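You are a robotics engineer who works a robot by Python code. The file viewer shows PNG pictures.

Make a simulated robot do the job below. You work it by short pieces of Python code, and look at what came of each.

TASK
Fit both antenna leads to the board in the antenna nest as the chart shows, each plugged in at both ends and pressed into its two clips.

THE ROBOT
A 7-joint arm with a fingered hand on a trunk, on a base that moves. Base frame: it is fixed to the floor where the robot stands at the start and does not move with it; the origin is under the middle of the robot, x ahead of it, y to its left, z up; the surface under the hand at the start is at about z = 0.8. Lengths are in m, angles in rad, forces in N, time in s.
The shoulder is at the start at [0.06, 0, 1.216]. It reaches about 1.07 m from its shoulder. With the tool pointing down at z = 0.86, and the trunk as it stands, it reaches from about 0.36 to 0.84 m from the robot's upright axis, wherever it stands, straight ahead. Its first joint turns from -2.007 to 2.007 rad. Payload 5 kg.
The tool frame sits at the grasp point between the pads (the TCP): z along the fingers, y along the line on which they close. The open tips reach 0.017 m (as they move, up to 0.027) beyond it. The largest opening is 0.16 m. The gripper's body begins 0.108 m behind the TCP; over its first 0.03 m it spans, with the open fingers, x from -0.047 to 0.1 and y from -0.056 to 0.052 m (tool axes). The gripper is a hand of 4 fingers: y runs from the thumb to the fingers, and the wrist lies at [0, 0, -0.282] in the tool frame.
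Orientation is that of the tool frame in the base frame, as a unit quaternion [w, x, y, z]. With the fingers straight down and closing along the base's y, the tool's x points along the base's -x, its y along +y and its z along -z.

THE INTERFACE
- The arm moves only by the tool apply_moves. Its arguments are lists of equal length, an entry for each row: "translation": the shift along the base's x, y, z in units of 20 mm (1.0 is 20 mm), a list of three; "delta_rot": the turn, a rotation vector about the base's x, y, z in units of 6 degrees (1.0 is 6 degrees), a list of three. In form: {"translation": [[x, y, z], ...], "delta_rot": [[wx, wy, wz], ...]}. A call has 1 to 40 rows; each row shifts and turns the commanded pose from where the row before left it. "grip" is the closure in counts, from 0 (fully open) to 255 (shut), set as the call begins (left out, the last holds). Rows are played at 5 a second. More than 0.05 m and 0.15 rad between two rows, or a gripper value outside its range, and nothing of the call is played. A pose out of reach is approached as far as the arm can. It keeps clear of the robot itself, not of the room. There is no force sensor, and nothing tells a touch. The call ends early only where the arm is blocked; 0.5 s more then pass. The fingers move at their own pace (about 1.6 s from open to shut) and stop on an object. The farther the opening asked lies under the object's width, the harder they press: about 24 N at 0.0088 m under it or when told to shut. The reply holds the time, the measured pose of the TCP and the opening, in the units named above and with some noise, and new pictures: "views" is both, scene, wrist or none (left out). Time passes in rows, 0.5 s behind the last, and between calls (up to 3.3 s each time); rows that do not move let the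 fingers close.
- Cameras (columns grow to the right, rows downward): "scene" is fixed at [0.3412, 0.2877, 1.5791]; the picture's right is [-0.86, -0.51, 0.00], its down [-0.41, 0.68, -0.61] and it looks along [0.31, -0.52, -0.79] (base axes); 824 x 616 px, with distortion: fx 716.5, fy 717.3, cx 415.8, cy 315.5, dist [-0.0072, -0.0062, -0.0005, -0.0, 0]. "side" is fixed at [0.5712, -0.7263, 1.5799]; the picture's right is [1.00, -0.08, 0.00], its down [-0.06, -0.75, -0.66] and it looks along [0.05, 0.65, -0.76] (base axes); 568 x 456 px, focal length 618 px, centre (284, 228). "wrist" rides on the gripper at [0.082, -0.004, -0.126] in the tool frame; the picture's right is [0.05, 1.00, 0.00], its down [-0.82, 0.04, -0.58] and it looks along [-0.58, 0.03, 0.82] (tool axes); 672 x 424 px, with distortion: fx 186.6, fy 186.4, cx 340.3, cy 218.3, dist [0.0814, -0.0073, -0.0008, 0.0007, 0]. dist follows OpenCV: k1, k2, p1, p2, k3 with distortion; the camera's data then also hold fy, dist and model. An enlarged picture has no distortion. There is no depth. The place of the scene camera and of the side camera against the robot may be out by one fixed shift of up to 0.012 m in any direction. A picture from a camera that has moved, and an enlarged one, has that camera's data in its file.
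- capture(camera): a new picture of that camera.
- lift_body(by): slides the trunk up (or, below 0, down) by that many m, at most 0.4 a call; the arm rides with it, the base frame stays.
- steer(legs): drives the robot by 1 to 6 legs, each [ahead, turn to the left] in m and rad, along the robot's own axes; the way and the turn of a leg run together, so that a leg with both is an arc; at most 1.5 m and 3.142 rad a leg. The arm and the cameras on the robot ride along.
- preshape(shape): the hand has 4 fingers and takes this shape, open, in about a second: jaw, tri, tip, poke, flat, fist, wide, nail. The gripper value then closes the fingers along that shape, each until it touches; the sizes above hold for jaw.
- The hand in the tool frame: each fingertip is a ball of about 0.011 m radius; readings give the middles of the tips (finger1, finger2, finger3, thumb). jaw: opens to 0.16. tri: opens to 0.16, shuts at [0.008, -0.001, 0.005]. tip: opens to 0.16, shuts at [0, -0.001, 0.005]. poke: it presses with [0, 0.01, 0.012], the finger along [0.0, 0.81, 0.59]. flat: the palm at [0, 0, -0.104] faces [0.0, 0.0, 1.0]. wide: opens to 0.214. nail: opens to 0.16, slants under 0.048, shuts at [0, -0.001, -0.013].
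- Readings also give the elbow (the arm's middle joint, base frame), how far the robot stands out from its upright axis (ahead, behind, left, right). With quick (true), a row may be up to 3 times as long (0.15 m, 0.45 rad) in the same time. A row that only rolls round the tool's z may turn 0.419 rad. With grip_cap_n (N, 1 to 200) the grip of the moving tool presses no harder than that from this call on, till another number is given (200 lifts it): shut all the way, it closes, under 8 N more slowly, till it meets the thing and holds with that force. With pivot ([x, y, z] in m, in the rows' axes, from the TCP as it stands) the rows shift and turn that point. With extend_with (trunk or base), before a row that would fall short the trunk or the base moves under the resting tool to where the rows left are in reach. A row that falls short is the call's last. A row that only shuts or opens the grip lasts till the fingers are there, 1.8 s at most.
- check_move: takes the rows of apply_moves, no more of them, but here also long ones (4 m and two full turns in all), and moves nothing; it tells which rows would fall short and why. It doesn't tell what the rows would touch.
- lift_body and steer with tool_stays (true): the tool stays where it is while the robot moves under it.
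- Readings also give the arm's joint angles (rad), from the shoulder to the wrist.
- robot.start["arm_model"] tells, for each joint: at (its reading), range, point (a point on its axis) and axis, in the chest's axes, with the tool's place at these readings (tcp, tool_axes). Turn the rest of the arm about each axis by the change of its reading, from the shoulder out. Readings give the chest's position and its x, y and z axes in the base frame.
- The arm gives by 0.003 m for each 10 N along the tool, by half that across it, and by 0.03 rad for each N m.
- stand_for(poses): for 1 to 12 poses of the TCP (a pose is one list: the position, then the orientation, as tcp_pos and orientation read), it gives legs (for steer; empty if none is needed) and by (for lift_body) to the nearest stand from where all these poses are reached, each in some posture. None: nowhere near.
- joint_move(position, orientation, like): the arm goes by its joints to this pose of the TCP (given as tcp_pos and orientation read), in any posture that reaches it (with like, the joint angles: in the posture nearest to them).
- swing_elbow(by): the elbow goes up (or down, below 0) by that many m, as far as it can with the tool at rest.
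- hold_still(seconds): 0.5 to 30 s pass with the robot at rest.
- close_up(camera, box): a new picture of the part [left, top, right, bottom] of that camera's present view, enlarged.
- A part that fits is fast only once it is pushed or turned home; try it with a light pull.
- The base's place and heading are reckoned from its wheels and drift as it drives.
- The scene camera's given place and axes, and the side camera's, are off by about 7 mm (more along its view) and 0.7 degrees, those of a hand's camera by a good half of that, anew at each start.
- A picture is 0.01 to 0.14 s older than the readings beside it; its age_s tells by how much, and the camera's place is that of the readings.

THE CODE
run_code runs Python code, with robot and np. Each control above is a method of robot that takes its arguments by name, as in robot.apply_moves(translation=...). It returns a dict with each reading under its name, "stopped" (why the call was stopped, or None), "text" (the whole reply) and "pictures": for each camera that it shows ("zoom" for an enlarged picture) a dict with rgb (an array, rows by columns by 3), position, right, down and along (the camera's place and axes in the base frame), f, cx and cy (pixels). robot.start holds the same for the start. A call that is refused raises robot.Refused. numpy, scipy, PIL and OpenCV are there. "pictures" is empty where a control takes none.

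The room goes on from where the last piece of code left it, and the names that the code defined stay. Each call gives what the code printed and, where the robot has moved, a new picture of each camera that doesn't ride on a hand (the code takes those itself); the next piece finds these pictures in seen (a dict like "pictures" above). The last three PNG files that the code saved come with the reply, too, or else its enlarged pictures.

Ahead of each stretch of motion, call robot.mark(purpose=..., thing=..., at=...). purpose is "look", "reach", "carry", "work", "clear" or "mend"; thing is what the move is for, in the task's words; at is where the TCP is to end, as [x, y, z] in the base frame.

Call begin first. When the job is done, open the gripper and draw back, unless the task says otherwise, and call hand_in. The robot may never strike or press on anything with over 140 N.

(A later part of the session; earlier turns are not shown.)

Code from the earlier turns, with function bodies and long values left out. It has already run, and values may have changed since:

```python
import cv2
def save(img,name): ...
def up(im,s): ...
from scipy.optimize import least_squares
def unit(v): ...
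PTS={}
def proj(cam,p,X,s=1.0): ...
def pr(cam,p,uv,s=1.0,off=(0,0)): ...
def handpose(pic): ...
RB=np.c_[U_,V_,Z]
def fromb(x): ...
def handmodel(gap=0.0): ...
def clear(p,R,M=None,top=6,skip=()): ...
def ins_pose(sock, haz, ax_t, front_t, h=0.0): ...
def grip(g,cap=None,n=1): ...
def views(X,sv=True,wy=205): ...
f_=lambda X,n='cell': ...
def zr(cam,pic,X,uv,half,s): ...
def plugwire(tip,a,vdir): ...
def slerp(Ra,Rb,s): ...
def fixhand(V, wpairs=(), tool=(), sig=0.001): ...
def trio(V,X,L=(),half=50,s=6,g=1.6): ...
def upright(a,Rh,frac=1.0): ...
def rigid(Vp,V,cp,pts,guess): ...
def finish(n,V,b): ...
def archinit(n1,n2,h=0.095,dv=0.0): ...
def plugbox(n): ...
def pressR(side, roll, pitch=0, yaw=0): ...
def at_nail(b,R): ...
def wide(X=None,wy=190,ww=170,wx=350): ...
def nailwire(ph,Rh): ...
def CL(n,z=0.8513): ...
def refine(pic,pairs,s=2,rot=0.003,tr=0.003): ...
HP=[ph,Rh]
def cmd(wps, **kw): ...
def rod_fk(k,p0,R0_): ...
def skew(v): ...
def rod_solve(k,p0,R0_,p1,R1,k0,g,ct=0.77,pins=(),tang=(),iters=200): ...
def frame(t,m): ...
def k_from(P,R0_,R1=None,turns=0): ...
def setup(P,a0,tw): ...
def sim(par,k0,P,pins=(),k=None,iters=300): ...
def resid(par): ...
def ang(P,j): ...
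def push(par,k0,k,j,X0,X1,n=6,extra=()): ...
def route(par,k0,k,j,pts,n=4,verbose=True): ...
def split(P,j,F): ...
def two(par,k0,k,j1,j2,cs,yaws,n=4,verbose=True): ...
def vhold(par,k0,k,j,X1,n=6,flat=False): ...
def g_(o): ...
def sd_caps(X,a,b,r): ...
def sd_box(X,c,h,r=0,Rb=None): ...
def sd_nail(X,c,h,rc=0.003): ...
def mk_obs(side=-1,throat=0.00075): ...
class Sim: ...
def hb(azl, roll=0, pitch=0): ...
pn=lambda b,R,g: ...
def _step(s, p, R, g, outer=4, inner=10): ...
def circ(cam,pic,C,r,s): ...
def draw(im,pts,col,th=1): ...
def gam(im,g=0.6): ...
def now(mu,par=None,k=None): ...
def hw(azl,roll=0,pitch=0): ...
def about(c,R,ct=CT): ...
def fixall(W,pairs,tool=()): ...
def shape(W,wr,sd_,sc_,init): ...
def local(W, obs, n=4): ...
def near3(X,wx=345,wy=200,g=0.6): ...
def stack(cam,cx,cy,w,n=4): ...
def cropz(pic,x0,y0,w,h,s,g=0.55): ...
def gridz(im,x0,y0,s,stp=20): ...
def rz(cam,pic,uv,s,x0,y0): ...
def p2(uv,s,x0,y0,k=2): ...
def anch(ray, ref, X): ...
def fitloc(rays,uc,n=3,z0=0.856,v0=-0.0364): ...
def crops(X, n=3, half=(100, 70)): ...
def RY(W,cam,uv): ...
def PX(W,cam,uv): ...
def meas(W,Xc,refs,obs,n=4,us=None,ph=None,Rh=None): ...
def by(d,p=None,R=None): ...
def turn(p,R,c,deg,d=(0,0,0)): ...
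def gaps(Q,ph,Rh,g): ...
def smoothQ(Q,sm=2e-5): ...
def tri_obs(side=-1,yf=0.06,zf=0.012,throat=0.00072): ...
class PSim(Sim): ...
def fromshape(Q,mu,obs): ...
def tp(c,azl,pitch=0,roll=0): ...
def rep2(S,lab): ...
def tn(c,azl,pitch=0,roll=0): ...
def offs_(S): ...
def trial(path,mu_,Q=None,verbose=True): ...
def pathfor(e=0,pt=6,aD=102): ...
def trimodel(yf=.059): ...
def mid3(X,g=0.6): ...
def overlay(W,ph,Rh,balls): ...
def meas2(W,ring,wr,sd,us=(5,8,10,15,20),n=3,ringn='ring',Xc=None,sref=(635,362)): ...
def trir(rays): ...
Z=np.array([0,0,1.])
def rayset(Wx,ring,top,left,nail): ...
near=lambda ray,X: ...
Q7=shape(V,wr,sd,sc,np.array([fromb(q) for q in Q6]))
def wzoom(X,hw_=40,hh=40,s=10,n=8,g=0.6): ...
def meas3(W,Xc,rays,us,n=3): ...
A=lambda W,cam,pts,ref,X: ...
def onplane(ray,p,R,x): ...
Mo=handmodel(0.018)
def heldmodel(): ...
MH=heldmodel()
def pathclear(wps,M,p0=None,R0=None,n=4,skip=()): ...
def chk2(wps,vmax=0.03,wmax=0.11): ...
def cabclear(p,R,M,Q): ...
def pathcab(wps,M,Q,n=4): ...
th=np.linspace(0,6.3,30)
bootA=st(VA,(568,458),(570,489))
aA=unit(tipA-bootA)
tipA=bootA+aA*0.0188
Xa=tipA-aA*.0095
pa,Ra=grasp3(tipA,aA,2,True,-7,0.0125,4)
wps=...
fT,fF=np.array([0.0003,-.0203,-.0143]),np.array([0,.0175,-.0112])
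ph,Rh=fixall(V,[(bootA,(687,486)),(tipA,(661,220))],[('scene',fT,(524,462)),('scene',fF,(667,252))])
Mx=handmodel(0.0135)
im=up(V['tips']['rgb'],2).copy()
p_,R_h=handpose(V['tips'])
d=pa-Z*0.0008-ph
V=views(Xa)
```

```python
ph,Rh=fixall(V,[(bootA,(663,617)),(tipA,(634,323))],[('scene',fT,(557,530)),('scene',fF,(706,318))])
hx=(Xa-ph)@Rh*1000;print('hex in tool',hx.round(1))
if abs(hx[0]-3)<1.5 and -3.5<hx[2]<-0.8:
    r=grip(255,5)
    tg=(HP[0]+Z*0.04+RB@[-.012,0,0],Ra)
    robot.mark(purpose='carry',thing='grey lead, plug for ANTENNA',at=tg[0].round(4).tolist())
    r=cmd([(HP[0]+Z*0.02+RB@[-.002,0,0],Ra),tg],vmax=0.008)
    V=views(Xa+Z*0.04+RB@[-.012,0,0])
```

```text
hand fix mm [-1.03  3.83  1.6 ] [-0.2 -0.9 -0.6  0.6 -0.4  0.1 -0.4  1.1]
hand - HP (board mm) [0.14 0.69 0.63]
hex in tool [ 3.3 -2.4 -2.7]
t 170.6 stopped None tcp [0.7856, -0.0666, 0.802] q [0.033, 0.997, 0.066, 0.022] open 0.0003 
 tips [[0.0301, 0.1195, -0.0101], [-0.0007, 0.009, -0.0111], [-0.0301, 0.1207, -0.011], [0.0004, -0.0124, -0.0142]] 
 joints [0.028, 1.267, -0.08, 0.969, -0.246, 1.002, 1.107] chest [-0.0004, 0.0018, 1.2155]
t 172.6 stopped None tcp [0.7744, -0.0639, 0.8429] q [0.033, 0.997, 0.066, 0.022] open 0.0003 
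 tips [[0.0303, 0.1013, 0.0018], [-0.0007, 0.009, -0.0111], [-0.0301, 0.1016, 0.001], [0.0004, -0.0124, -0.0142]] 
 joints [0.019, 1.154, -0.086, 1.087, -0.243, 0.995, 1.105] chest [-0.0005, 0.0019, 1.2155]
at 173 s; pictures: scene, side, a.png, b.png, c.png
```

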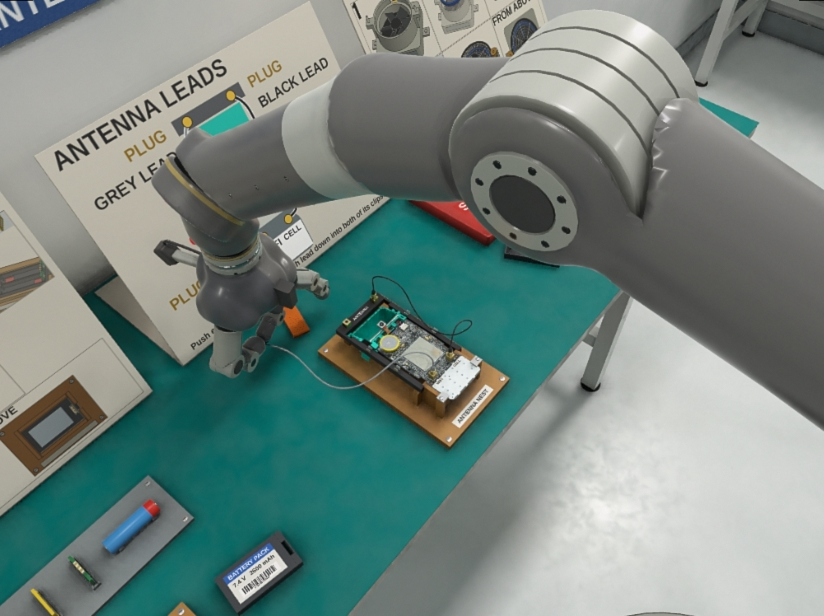

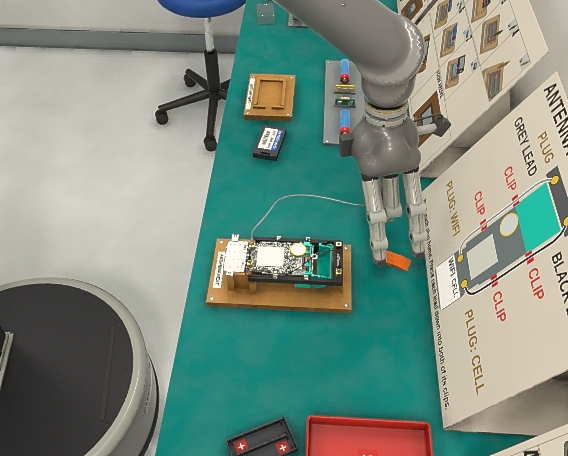

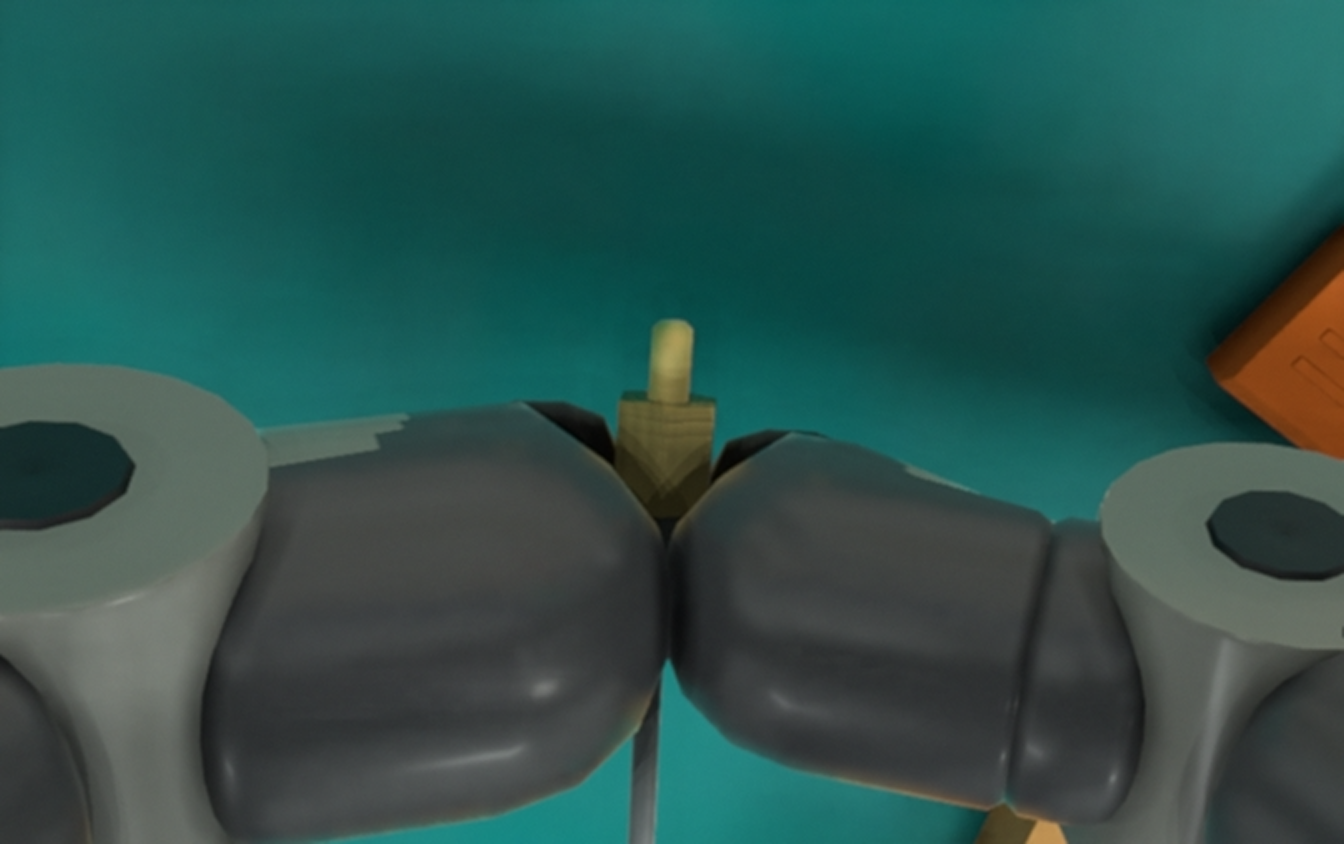

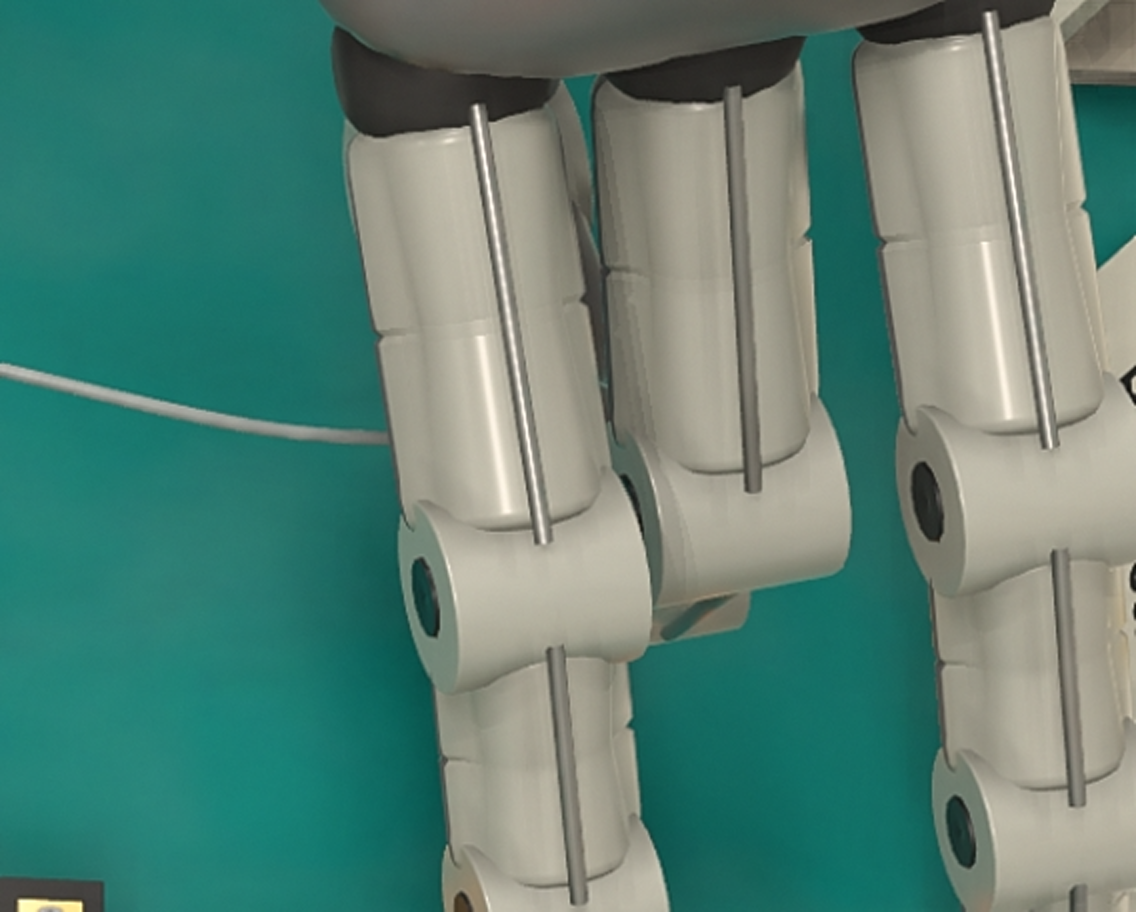

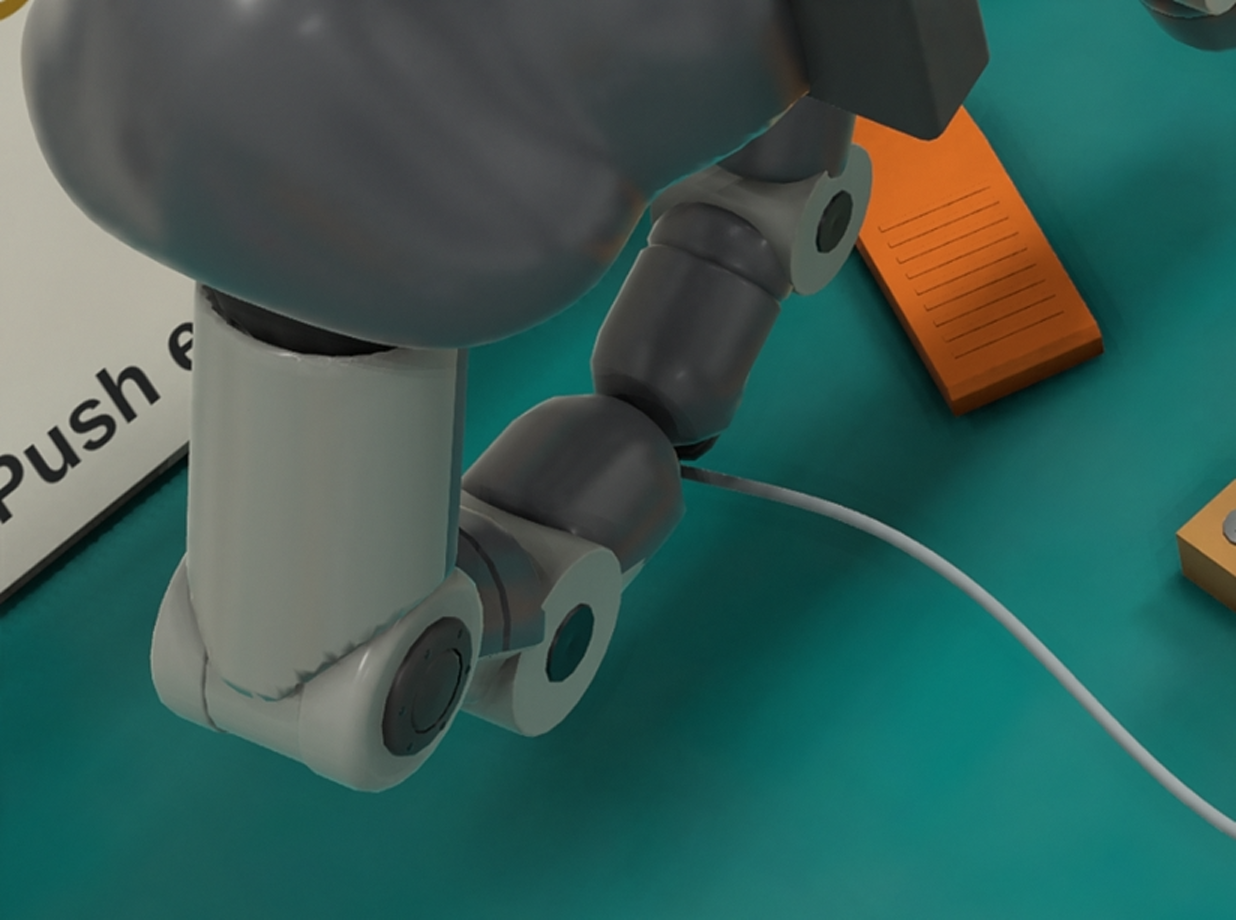

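```python
al=25;ax=np.array([np.cos(np.radians(al)),0,np.sin(np.radians(al))]);ft=np.array([.0033,-.0015,-.0027])+ax*.0045
pi,Ri=ins_pose(PTS['antG'],108,ax,ft,0.015)
wps=[(fromb([.04,.098,.89]),slerp(HP[1],Ri,0.3)),(fromb([.008,.045,.903]),slerp(HP[1],Ri,0.9)),(pi+Z*0.012,Ri),(pi,Ri)]
pathclear(wps,MH);pathcab(wps,MH,Q7);chk2(wps,0.02,0.09)
```

```text
0 [(42.5, 'park1', 'chart'), (48.4, 'park1', 'chart'), (52.7, 'park1', 'chart'), (57.1, 'park1', 'chart')]
1 [(53.1, 'park1', 'chart'), (52.3, 'park1', 'chart'), (50.5, 'ttip', 'antG'), (42.4, 'tdip', 'clipG1')]
2 [(38.3, 'tdip', 'clipG1'), (34.6, 'tnail', 'antG'), (30.6, 'tnail', 'antG'), (27.2, 'tnail', 'antG')]
3 [(24.2, 'tnail', 'antG'), (21.2, 'tnail', 'antG'), (18.2, 'tnail', 'antG'), (15.2, 'tnail', 'antG')]
0 [(61.0, 'park3'), (67.0, 'park3'), (74.1, 'park3'), (83.8, 'park3')]
1 [(99.6, 'park3'), (94.4, 'tnail'), (79.4, 'tnail'), (63.5, 'tdip')]
2 [(57.1, 'tdip'), (50.8, 'tdip'), (44.7, 'tdip'), (38.7, 'tdip')]
3 [(38.7, 'tdip'), (39.0, 'tdip'), (39.5, 'tdip'), (40.3, 'tdip')]
25 rows every row is in reach
fingertips at the last pose, as now bent (base frame): [[0.795, -0.101, 0.849], [0.708, -0.131, 0.882], [0.803, -0.125, 0.904], [0.686, -0.135, 0.883]]
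at 173 s; pictures: scene, side
```

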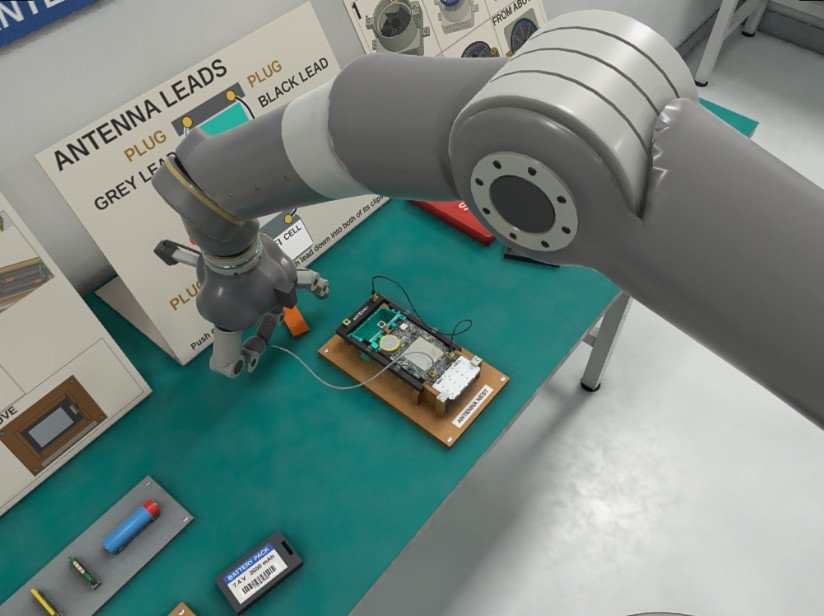

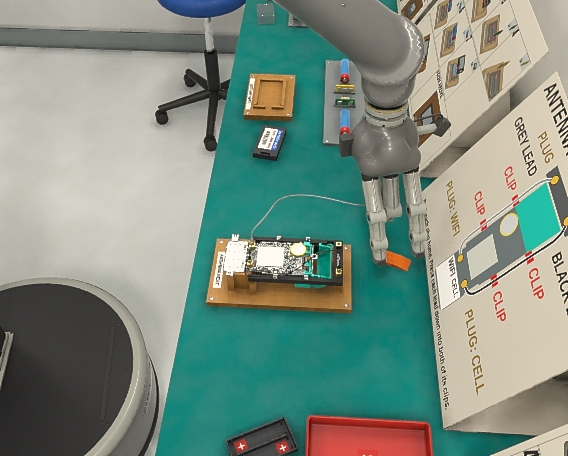

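```python
robot.mark(purpose='carry',thing='grey lead, plug for ANTENNA',at=pi.round(4).tolist())
r=cmd(wps,vmax=0.02,wmax=0.09,grip=255,grip_cap_n=10)
X=PTS['antG']+Z*0.016
V=views(X);save(trio(V,X,(),half=50,s=6),'b')
```

```text
t 178.1 stopped None tcp [0.7047, -0.1428, 0.8768] q [0.436, 0.494, 0.683, -0.315] open 0.0003 
 tips [[0.0296, 0.0952, 0.0039], [-0.0007, 0.009, -0.0111], [-0.0306, 0.0953, 0.0043], [0.0006, -0.0128, -0.0132]] 
 joints [-0.564, 1.26, -0.527, 1.545, -1.26, 0.89, 0.714] chest [-0.0006, 0.0009, 1.2177]
at 178 s; pictures: scene, side, a.png, c.png, b.png
```

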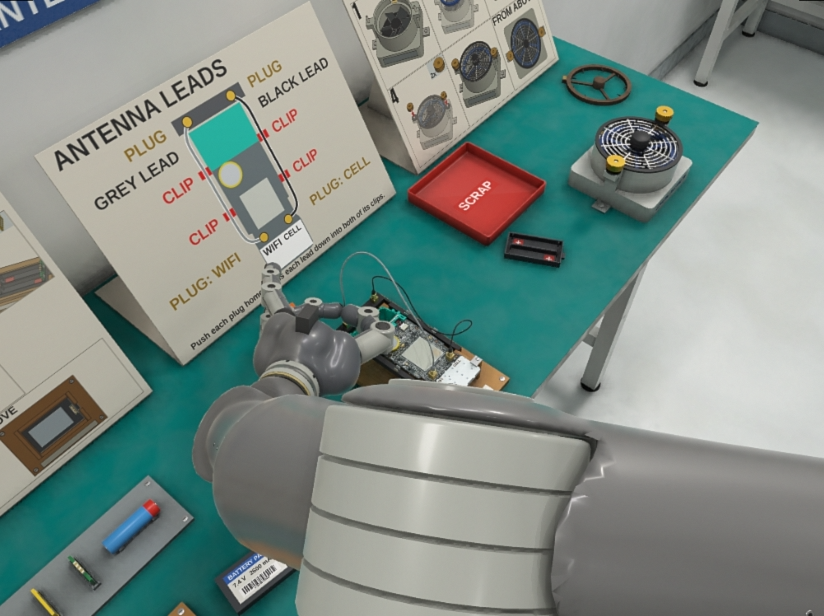

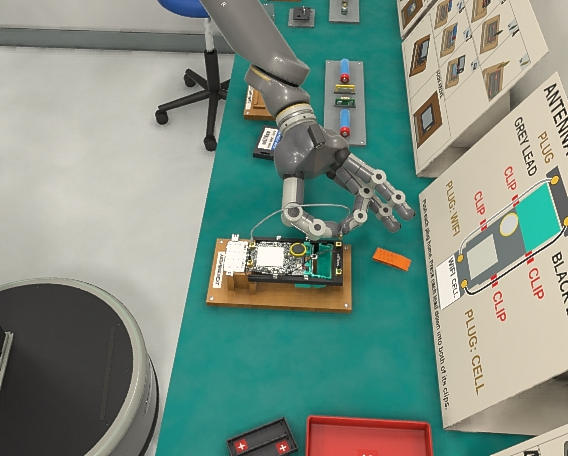

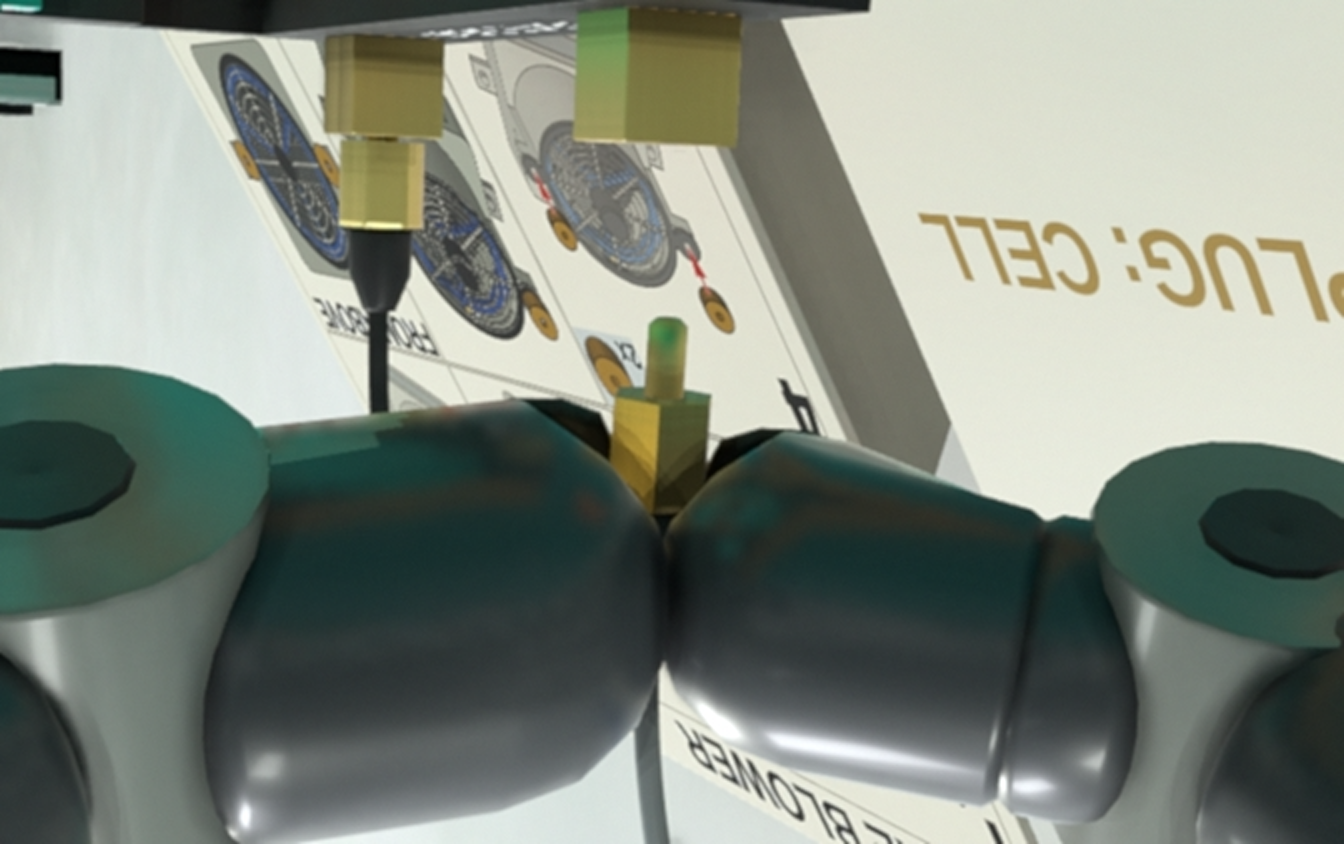

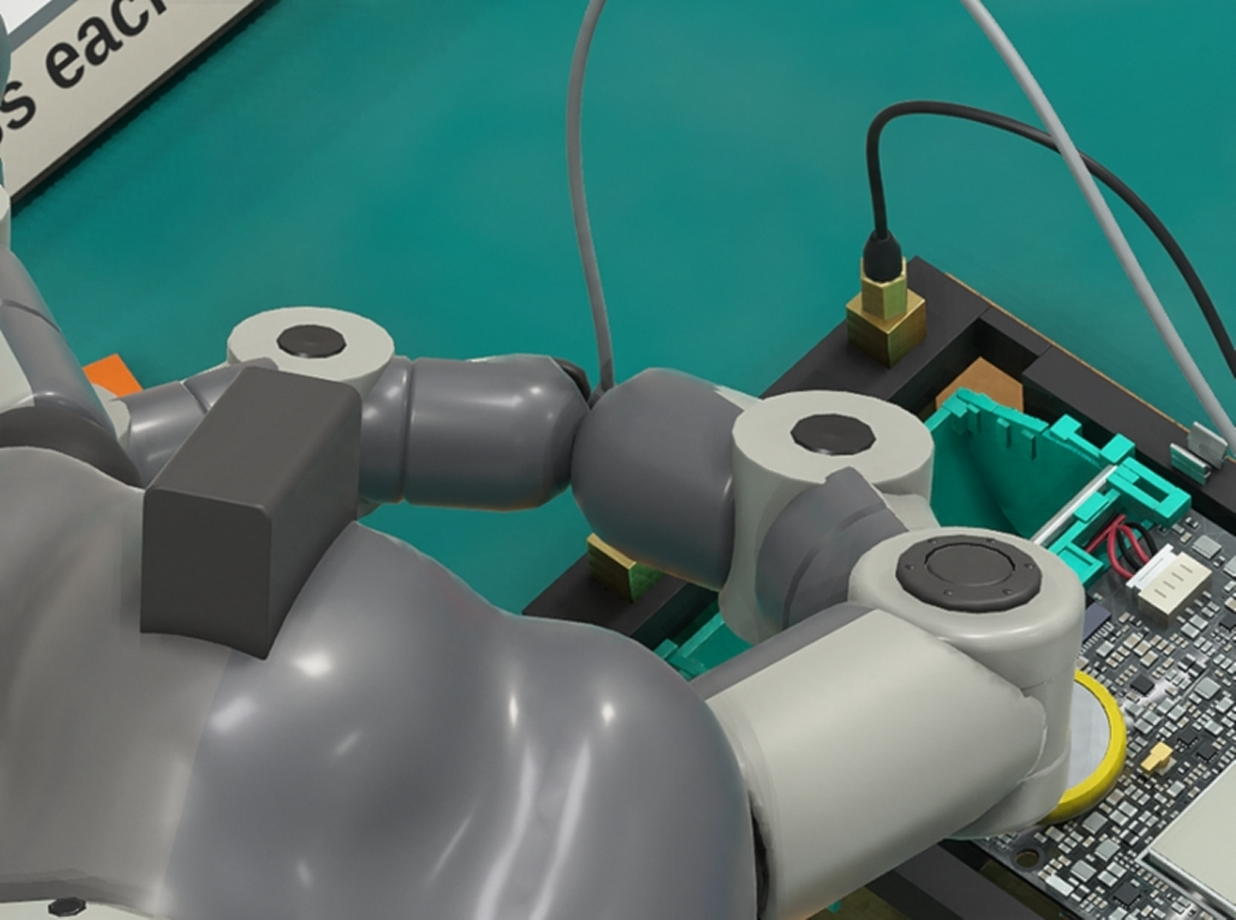

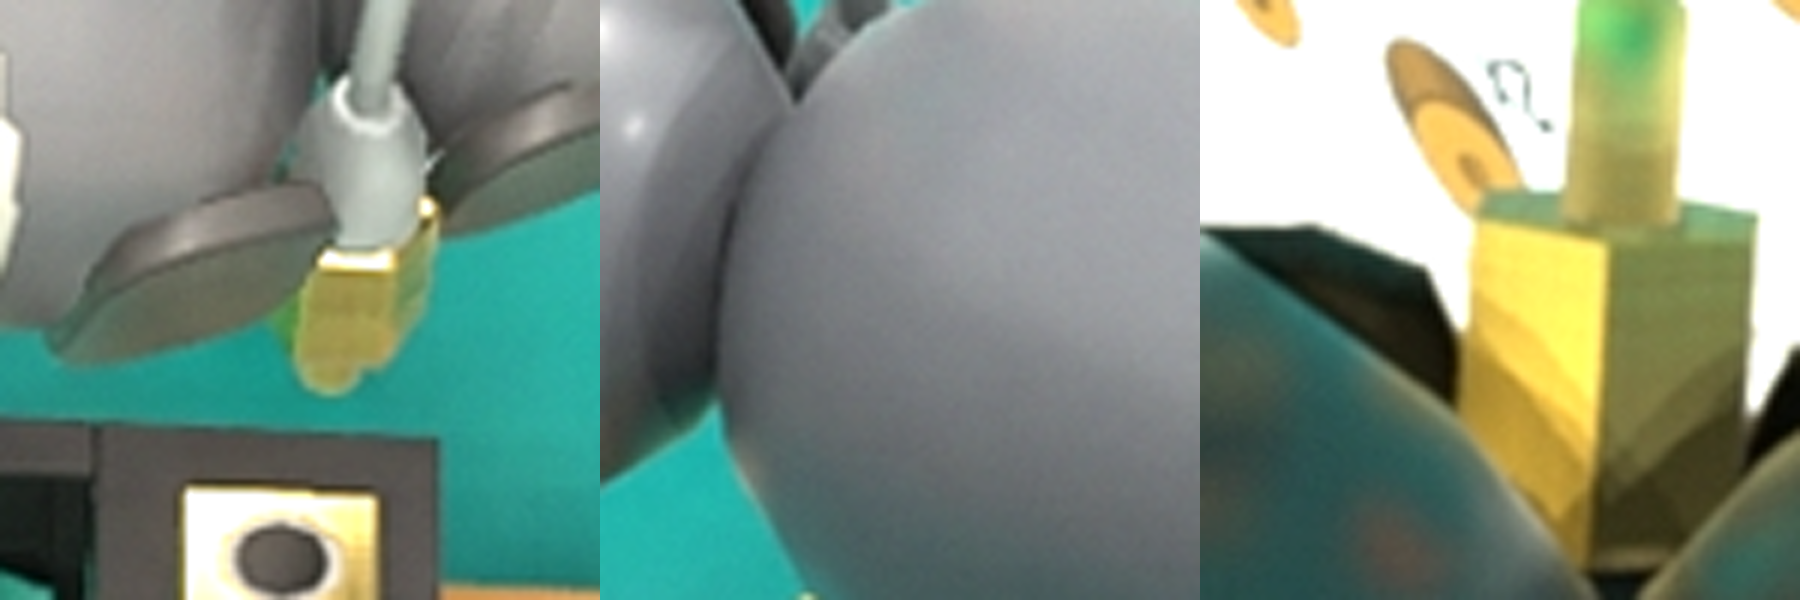

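```python
ph,Rh=fixall(V,[(PTS['antG'],(656,142)),(PTS['antB'],(385,136))])
rb=zr('side',V['side'],X,(372,101),50,6);rt=zr('side',V['side'],X,(330,366),50,6);rc_=pr('scene',V['scene'],(606,388),1.5)
def fitw(V,rb,rt,rc_,wt,wf,wb):
    W_=[pr('wrist',V['fix'],q,2) for q in(wt,wf,wb)]
    def f(x):
        a=unit([x[3],x[4],-1]);b=PTS['antG']+x[:3];c=lambda P,ray,sg:np.cross(P-ray[0],ray[1])/sg
        return np.r_[c(b,rb,.00015),c(b+a*.0183,rt,.0002),c(b,rc_,.0004) if rc_ is not None else [],c(b+a*.0188,W_[0],.0002),c(b+a*.0138,W_[1],.0002),c(b+a*.0068,W_[2],.0004),a@Rh[:,1]/0.03]
    s=least_squares(f,[0,0,.028,0,0],x_scale=.001);print(s.fun.round(1));a=unit([s.x[3],s.x[4],-1]);b=PTS['antG']+s.x[:3];return b,a,b+a*.0188
b,a,tip=fitw(V,rb,rt,rc_,(668,319),(664,396),(660,513))
print('boot',f_(b,'antG'),'tip',f_(tip,'antG'),'axis',(RB.T@a).round(3),'in tool',(a@Rh).round(3),((b-ph)@Rh*1000).round(1))
hole=PTS['antG']+.0016*np.c_[np.cos(th),np.sin(th),0*th]
save(trio(V,X,plugwire(tip,a,np.cross(Rh[:,1],a))+[hole],half=70,s=4),'a')
```

```text
hand fix mm [-1.72  1.02  1.92] [ 0.3  0.2 -0.4 -0.1]
hand - HP (board mm) [0.74 1.09 1.49]
[-0.7  0.  -0.1  0.2 -0.4 -0.3  1.5  0.8  0.2  0.1  0.  -0.3 -0.  -0.  -0.2 -1.9 -0.6  0.2  0.5]
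boot [ 1.59 -1.07 29.82] tip [ 1.06  0.53 11.09] axis [-0.028  0.085 -0.996] in tool [0.94  0.014 0.34 ] [-5.7 -1.7 -4.3]
at 178 s; pictures: a.png
```

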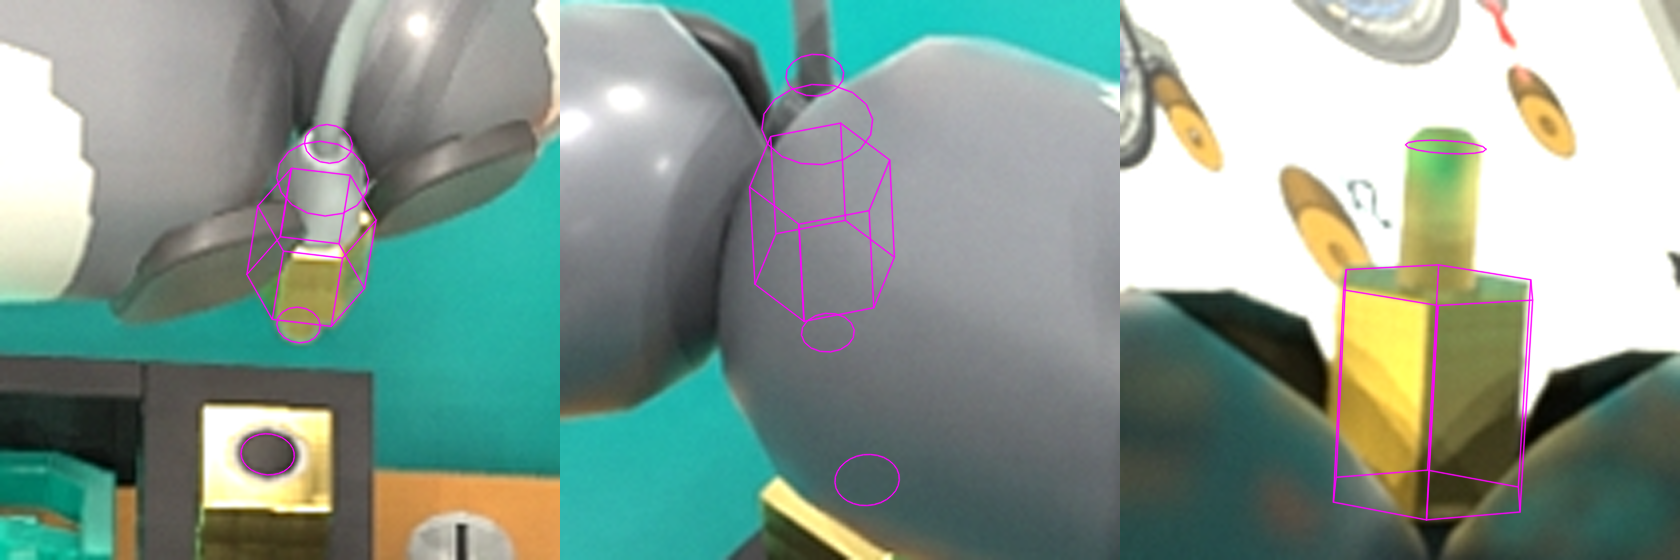

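```python
tt=(tip-ph)@Rh;R2=upright(a,Rh,0.8)
p2_=PTS['antG']+Z*0.0016-R2@tt
c=clear(p2_-Z*0.0068,R2,MH,top=8);print(c)
if min(x[0] for x in c if x[1]=='cam')>4:
    r=cmd([(HP[0]+p2_-ph,R2@Rh.T@HP[1])],vmax=0.004,wmax=0.03)
    X=PTS['antG']+Z*0.010;Vo=V;V=views(X)
    save(trio(V,X,[hole],half=50,s=6),'b')
```

```text
[(2.0, 'tnail', 'antG'), (3.4, 'fnail', 'antG'), (3.4, 'tdip', 'coin'), (3.7, 'ttip', 'antG'), (4.5, 'ftip', 'antG'), (6.8, 'cam', 'table'), (17.4, 'fdip', 'bar'), (19.5, 'park1', 'table')]
t 179.6 stopped None tcp [0.7018, -0.1419, 0.8673] q [0.457, 0.482, 0.668, -0.334] open 0.0003 
 tips [[0.0296, 0.0952, 0.0039], [-0.0007, 0.009, -0.0111], [-0.0306, 0.0953, 0.0043], [0.0006, -0.0128, -0.0132]] 
 joints [-0.593, 1.328, -0.548, 1.51, -1.271, 0.944, 0.735] chest [-0.0004, 0.001, 1.2177]
at 180 s; pictures: scene, side, a.png, c.png, b.png
```

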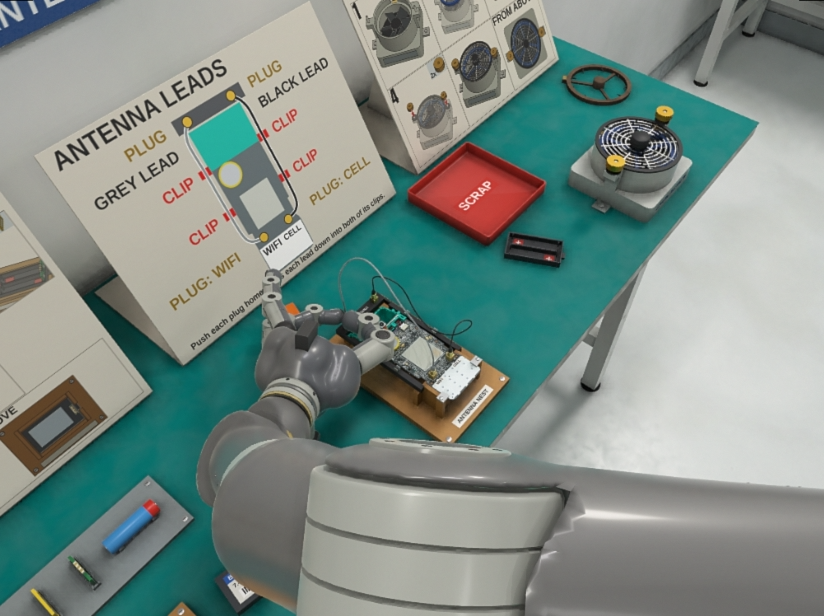

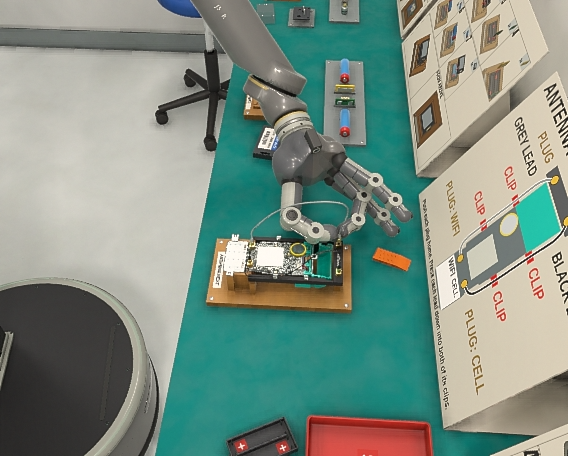

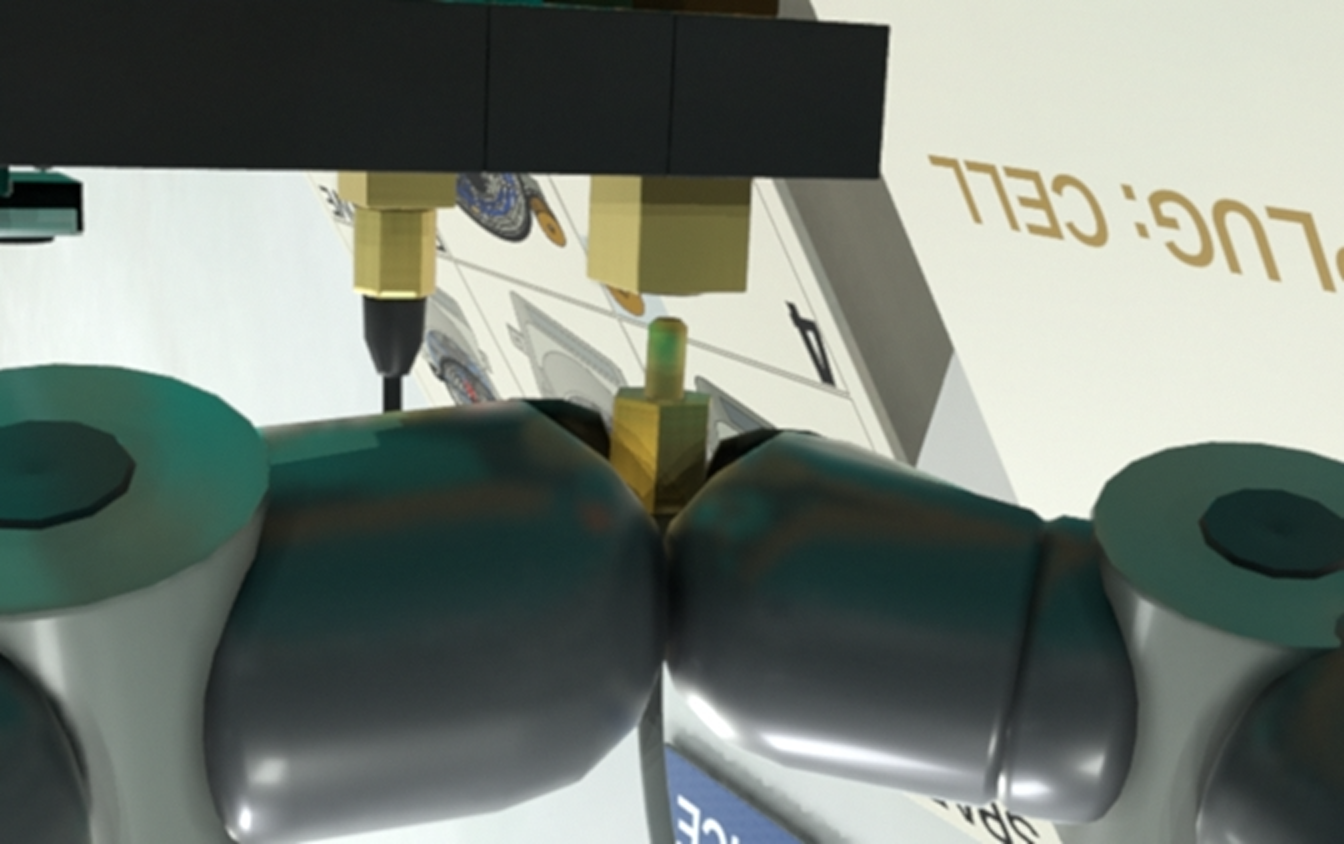

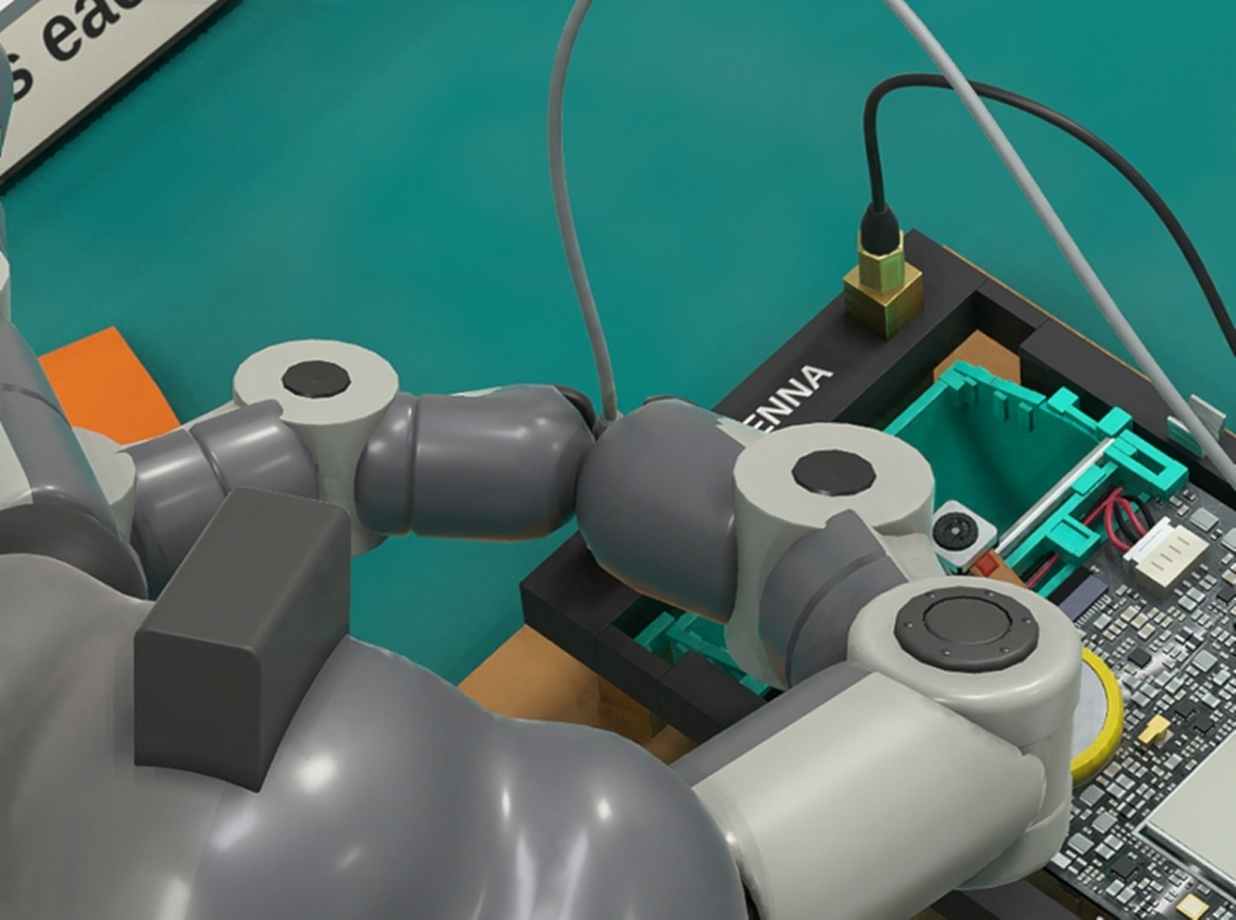

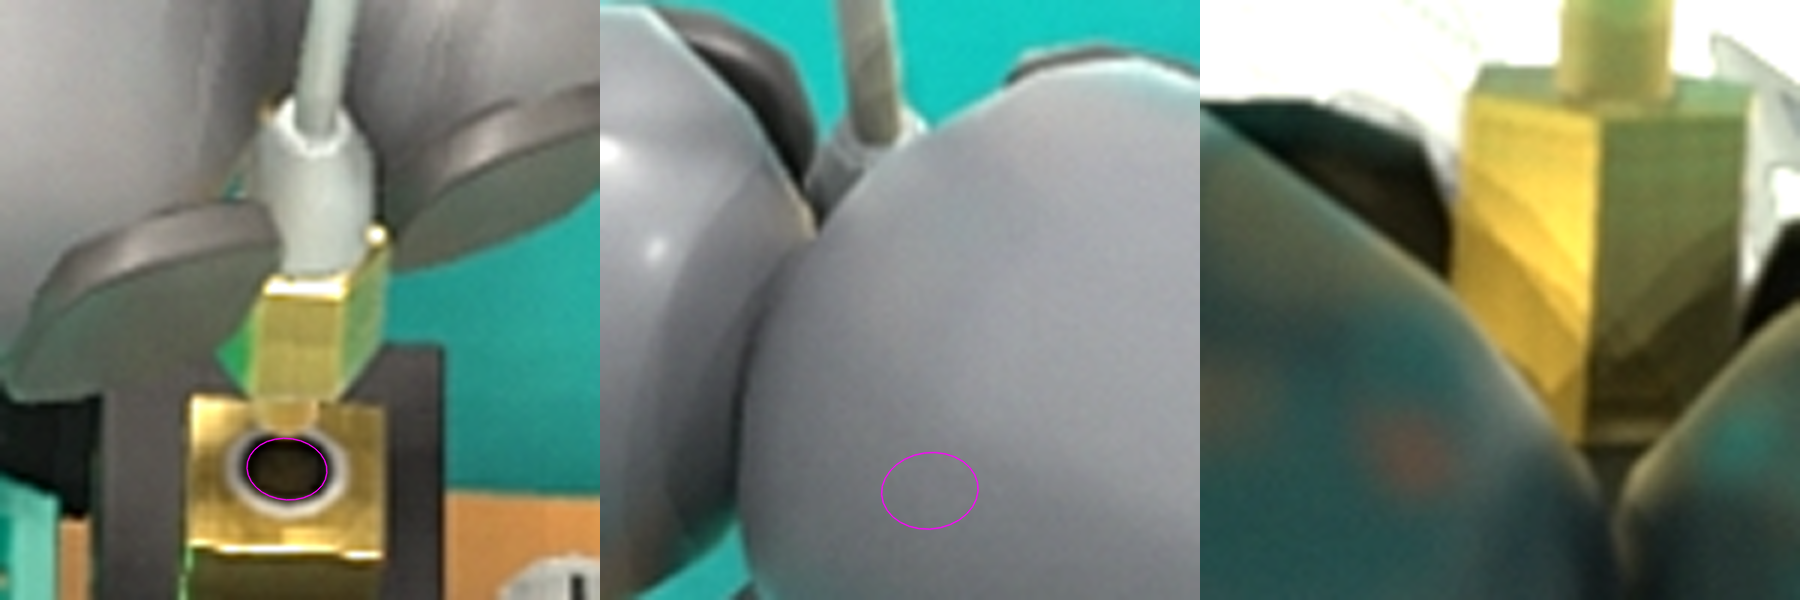

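```python
ph,Rh=fixall(V,[(PTS['antG'],(666.5,283.5)),(PTS['antB'],(398,202))])
rb=zr('side',V['side'],X,(316,126),50,6);rt=zr('side',V['side'],X,(287,404),50,6);rc_=zr('scene',V['scene'],X,(277,128),50,6)
b,a,tip=fitw(V,rb,rt,rc_,(668,318),(663,395),(659,513))
print('boot',f_(b,'antG'),'tip',f_(tip,'antG'),'axis',(RB.T@a).round(3),'in tool',(a@Rh).round(3))
```

```text
hand fix mm [-2.55  1.    1.79] [ 0.3 -0.1 -0.4  0.1]
hand - HP (board mm) [0.54 1.77 2.11]
[-0.7  0.1 -0.1  0.4 -0.7 -0.5  1.3  0.5  0.3  0.3  0.  -0.3  0.1 -0.  -0.5 -2.  -0.6  0.2  0.6]
boot [-0.21  0.36 20.93] tip [-0.32  1.06  2.14] axis [-0.006  0.037 -0.999] in tool [0.946 0.018 0.325]
at 180 s; pictures: none, as the robot has not moved
```

```python
r=cmd([by([0.25,-0.85,-1.3])],vmax=0.002)
Vo=V;V=views(X);save(trio(V,X,[hole],half=50,s=6),'b')
```

```text
t 180.0 stopped None tcp [0.7024, -0.1433, 0.8655] q [0.457, 0.482, 0.669, -0.334] open 0.0003 
 tips [[0.0296, 0.0952, 0.0039], [-0.0007, 0.009, -0.0111], [-0.0306, 0.0953, 0.0043], [0.0006, -0.0128, -0.0132]] 
 joints [-0.592, 1.332, -0.548, 1.51, -1.271, 0.942, 0.737] chest [-0.0004, 0.0008, 1.2177]
at 180 s; pictures: scene, side, a.png, c.png, b.png
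```

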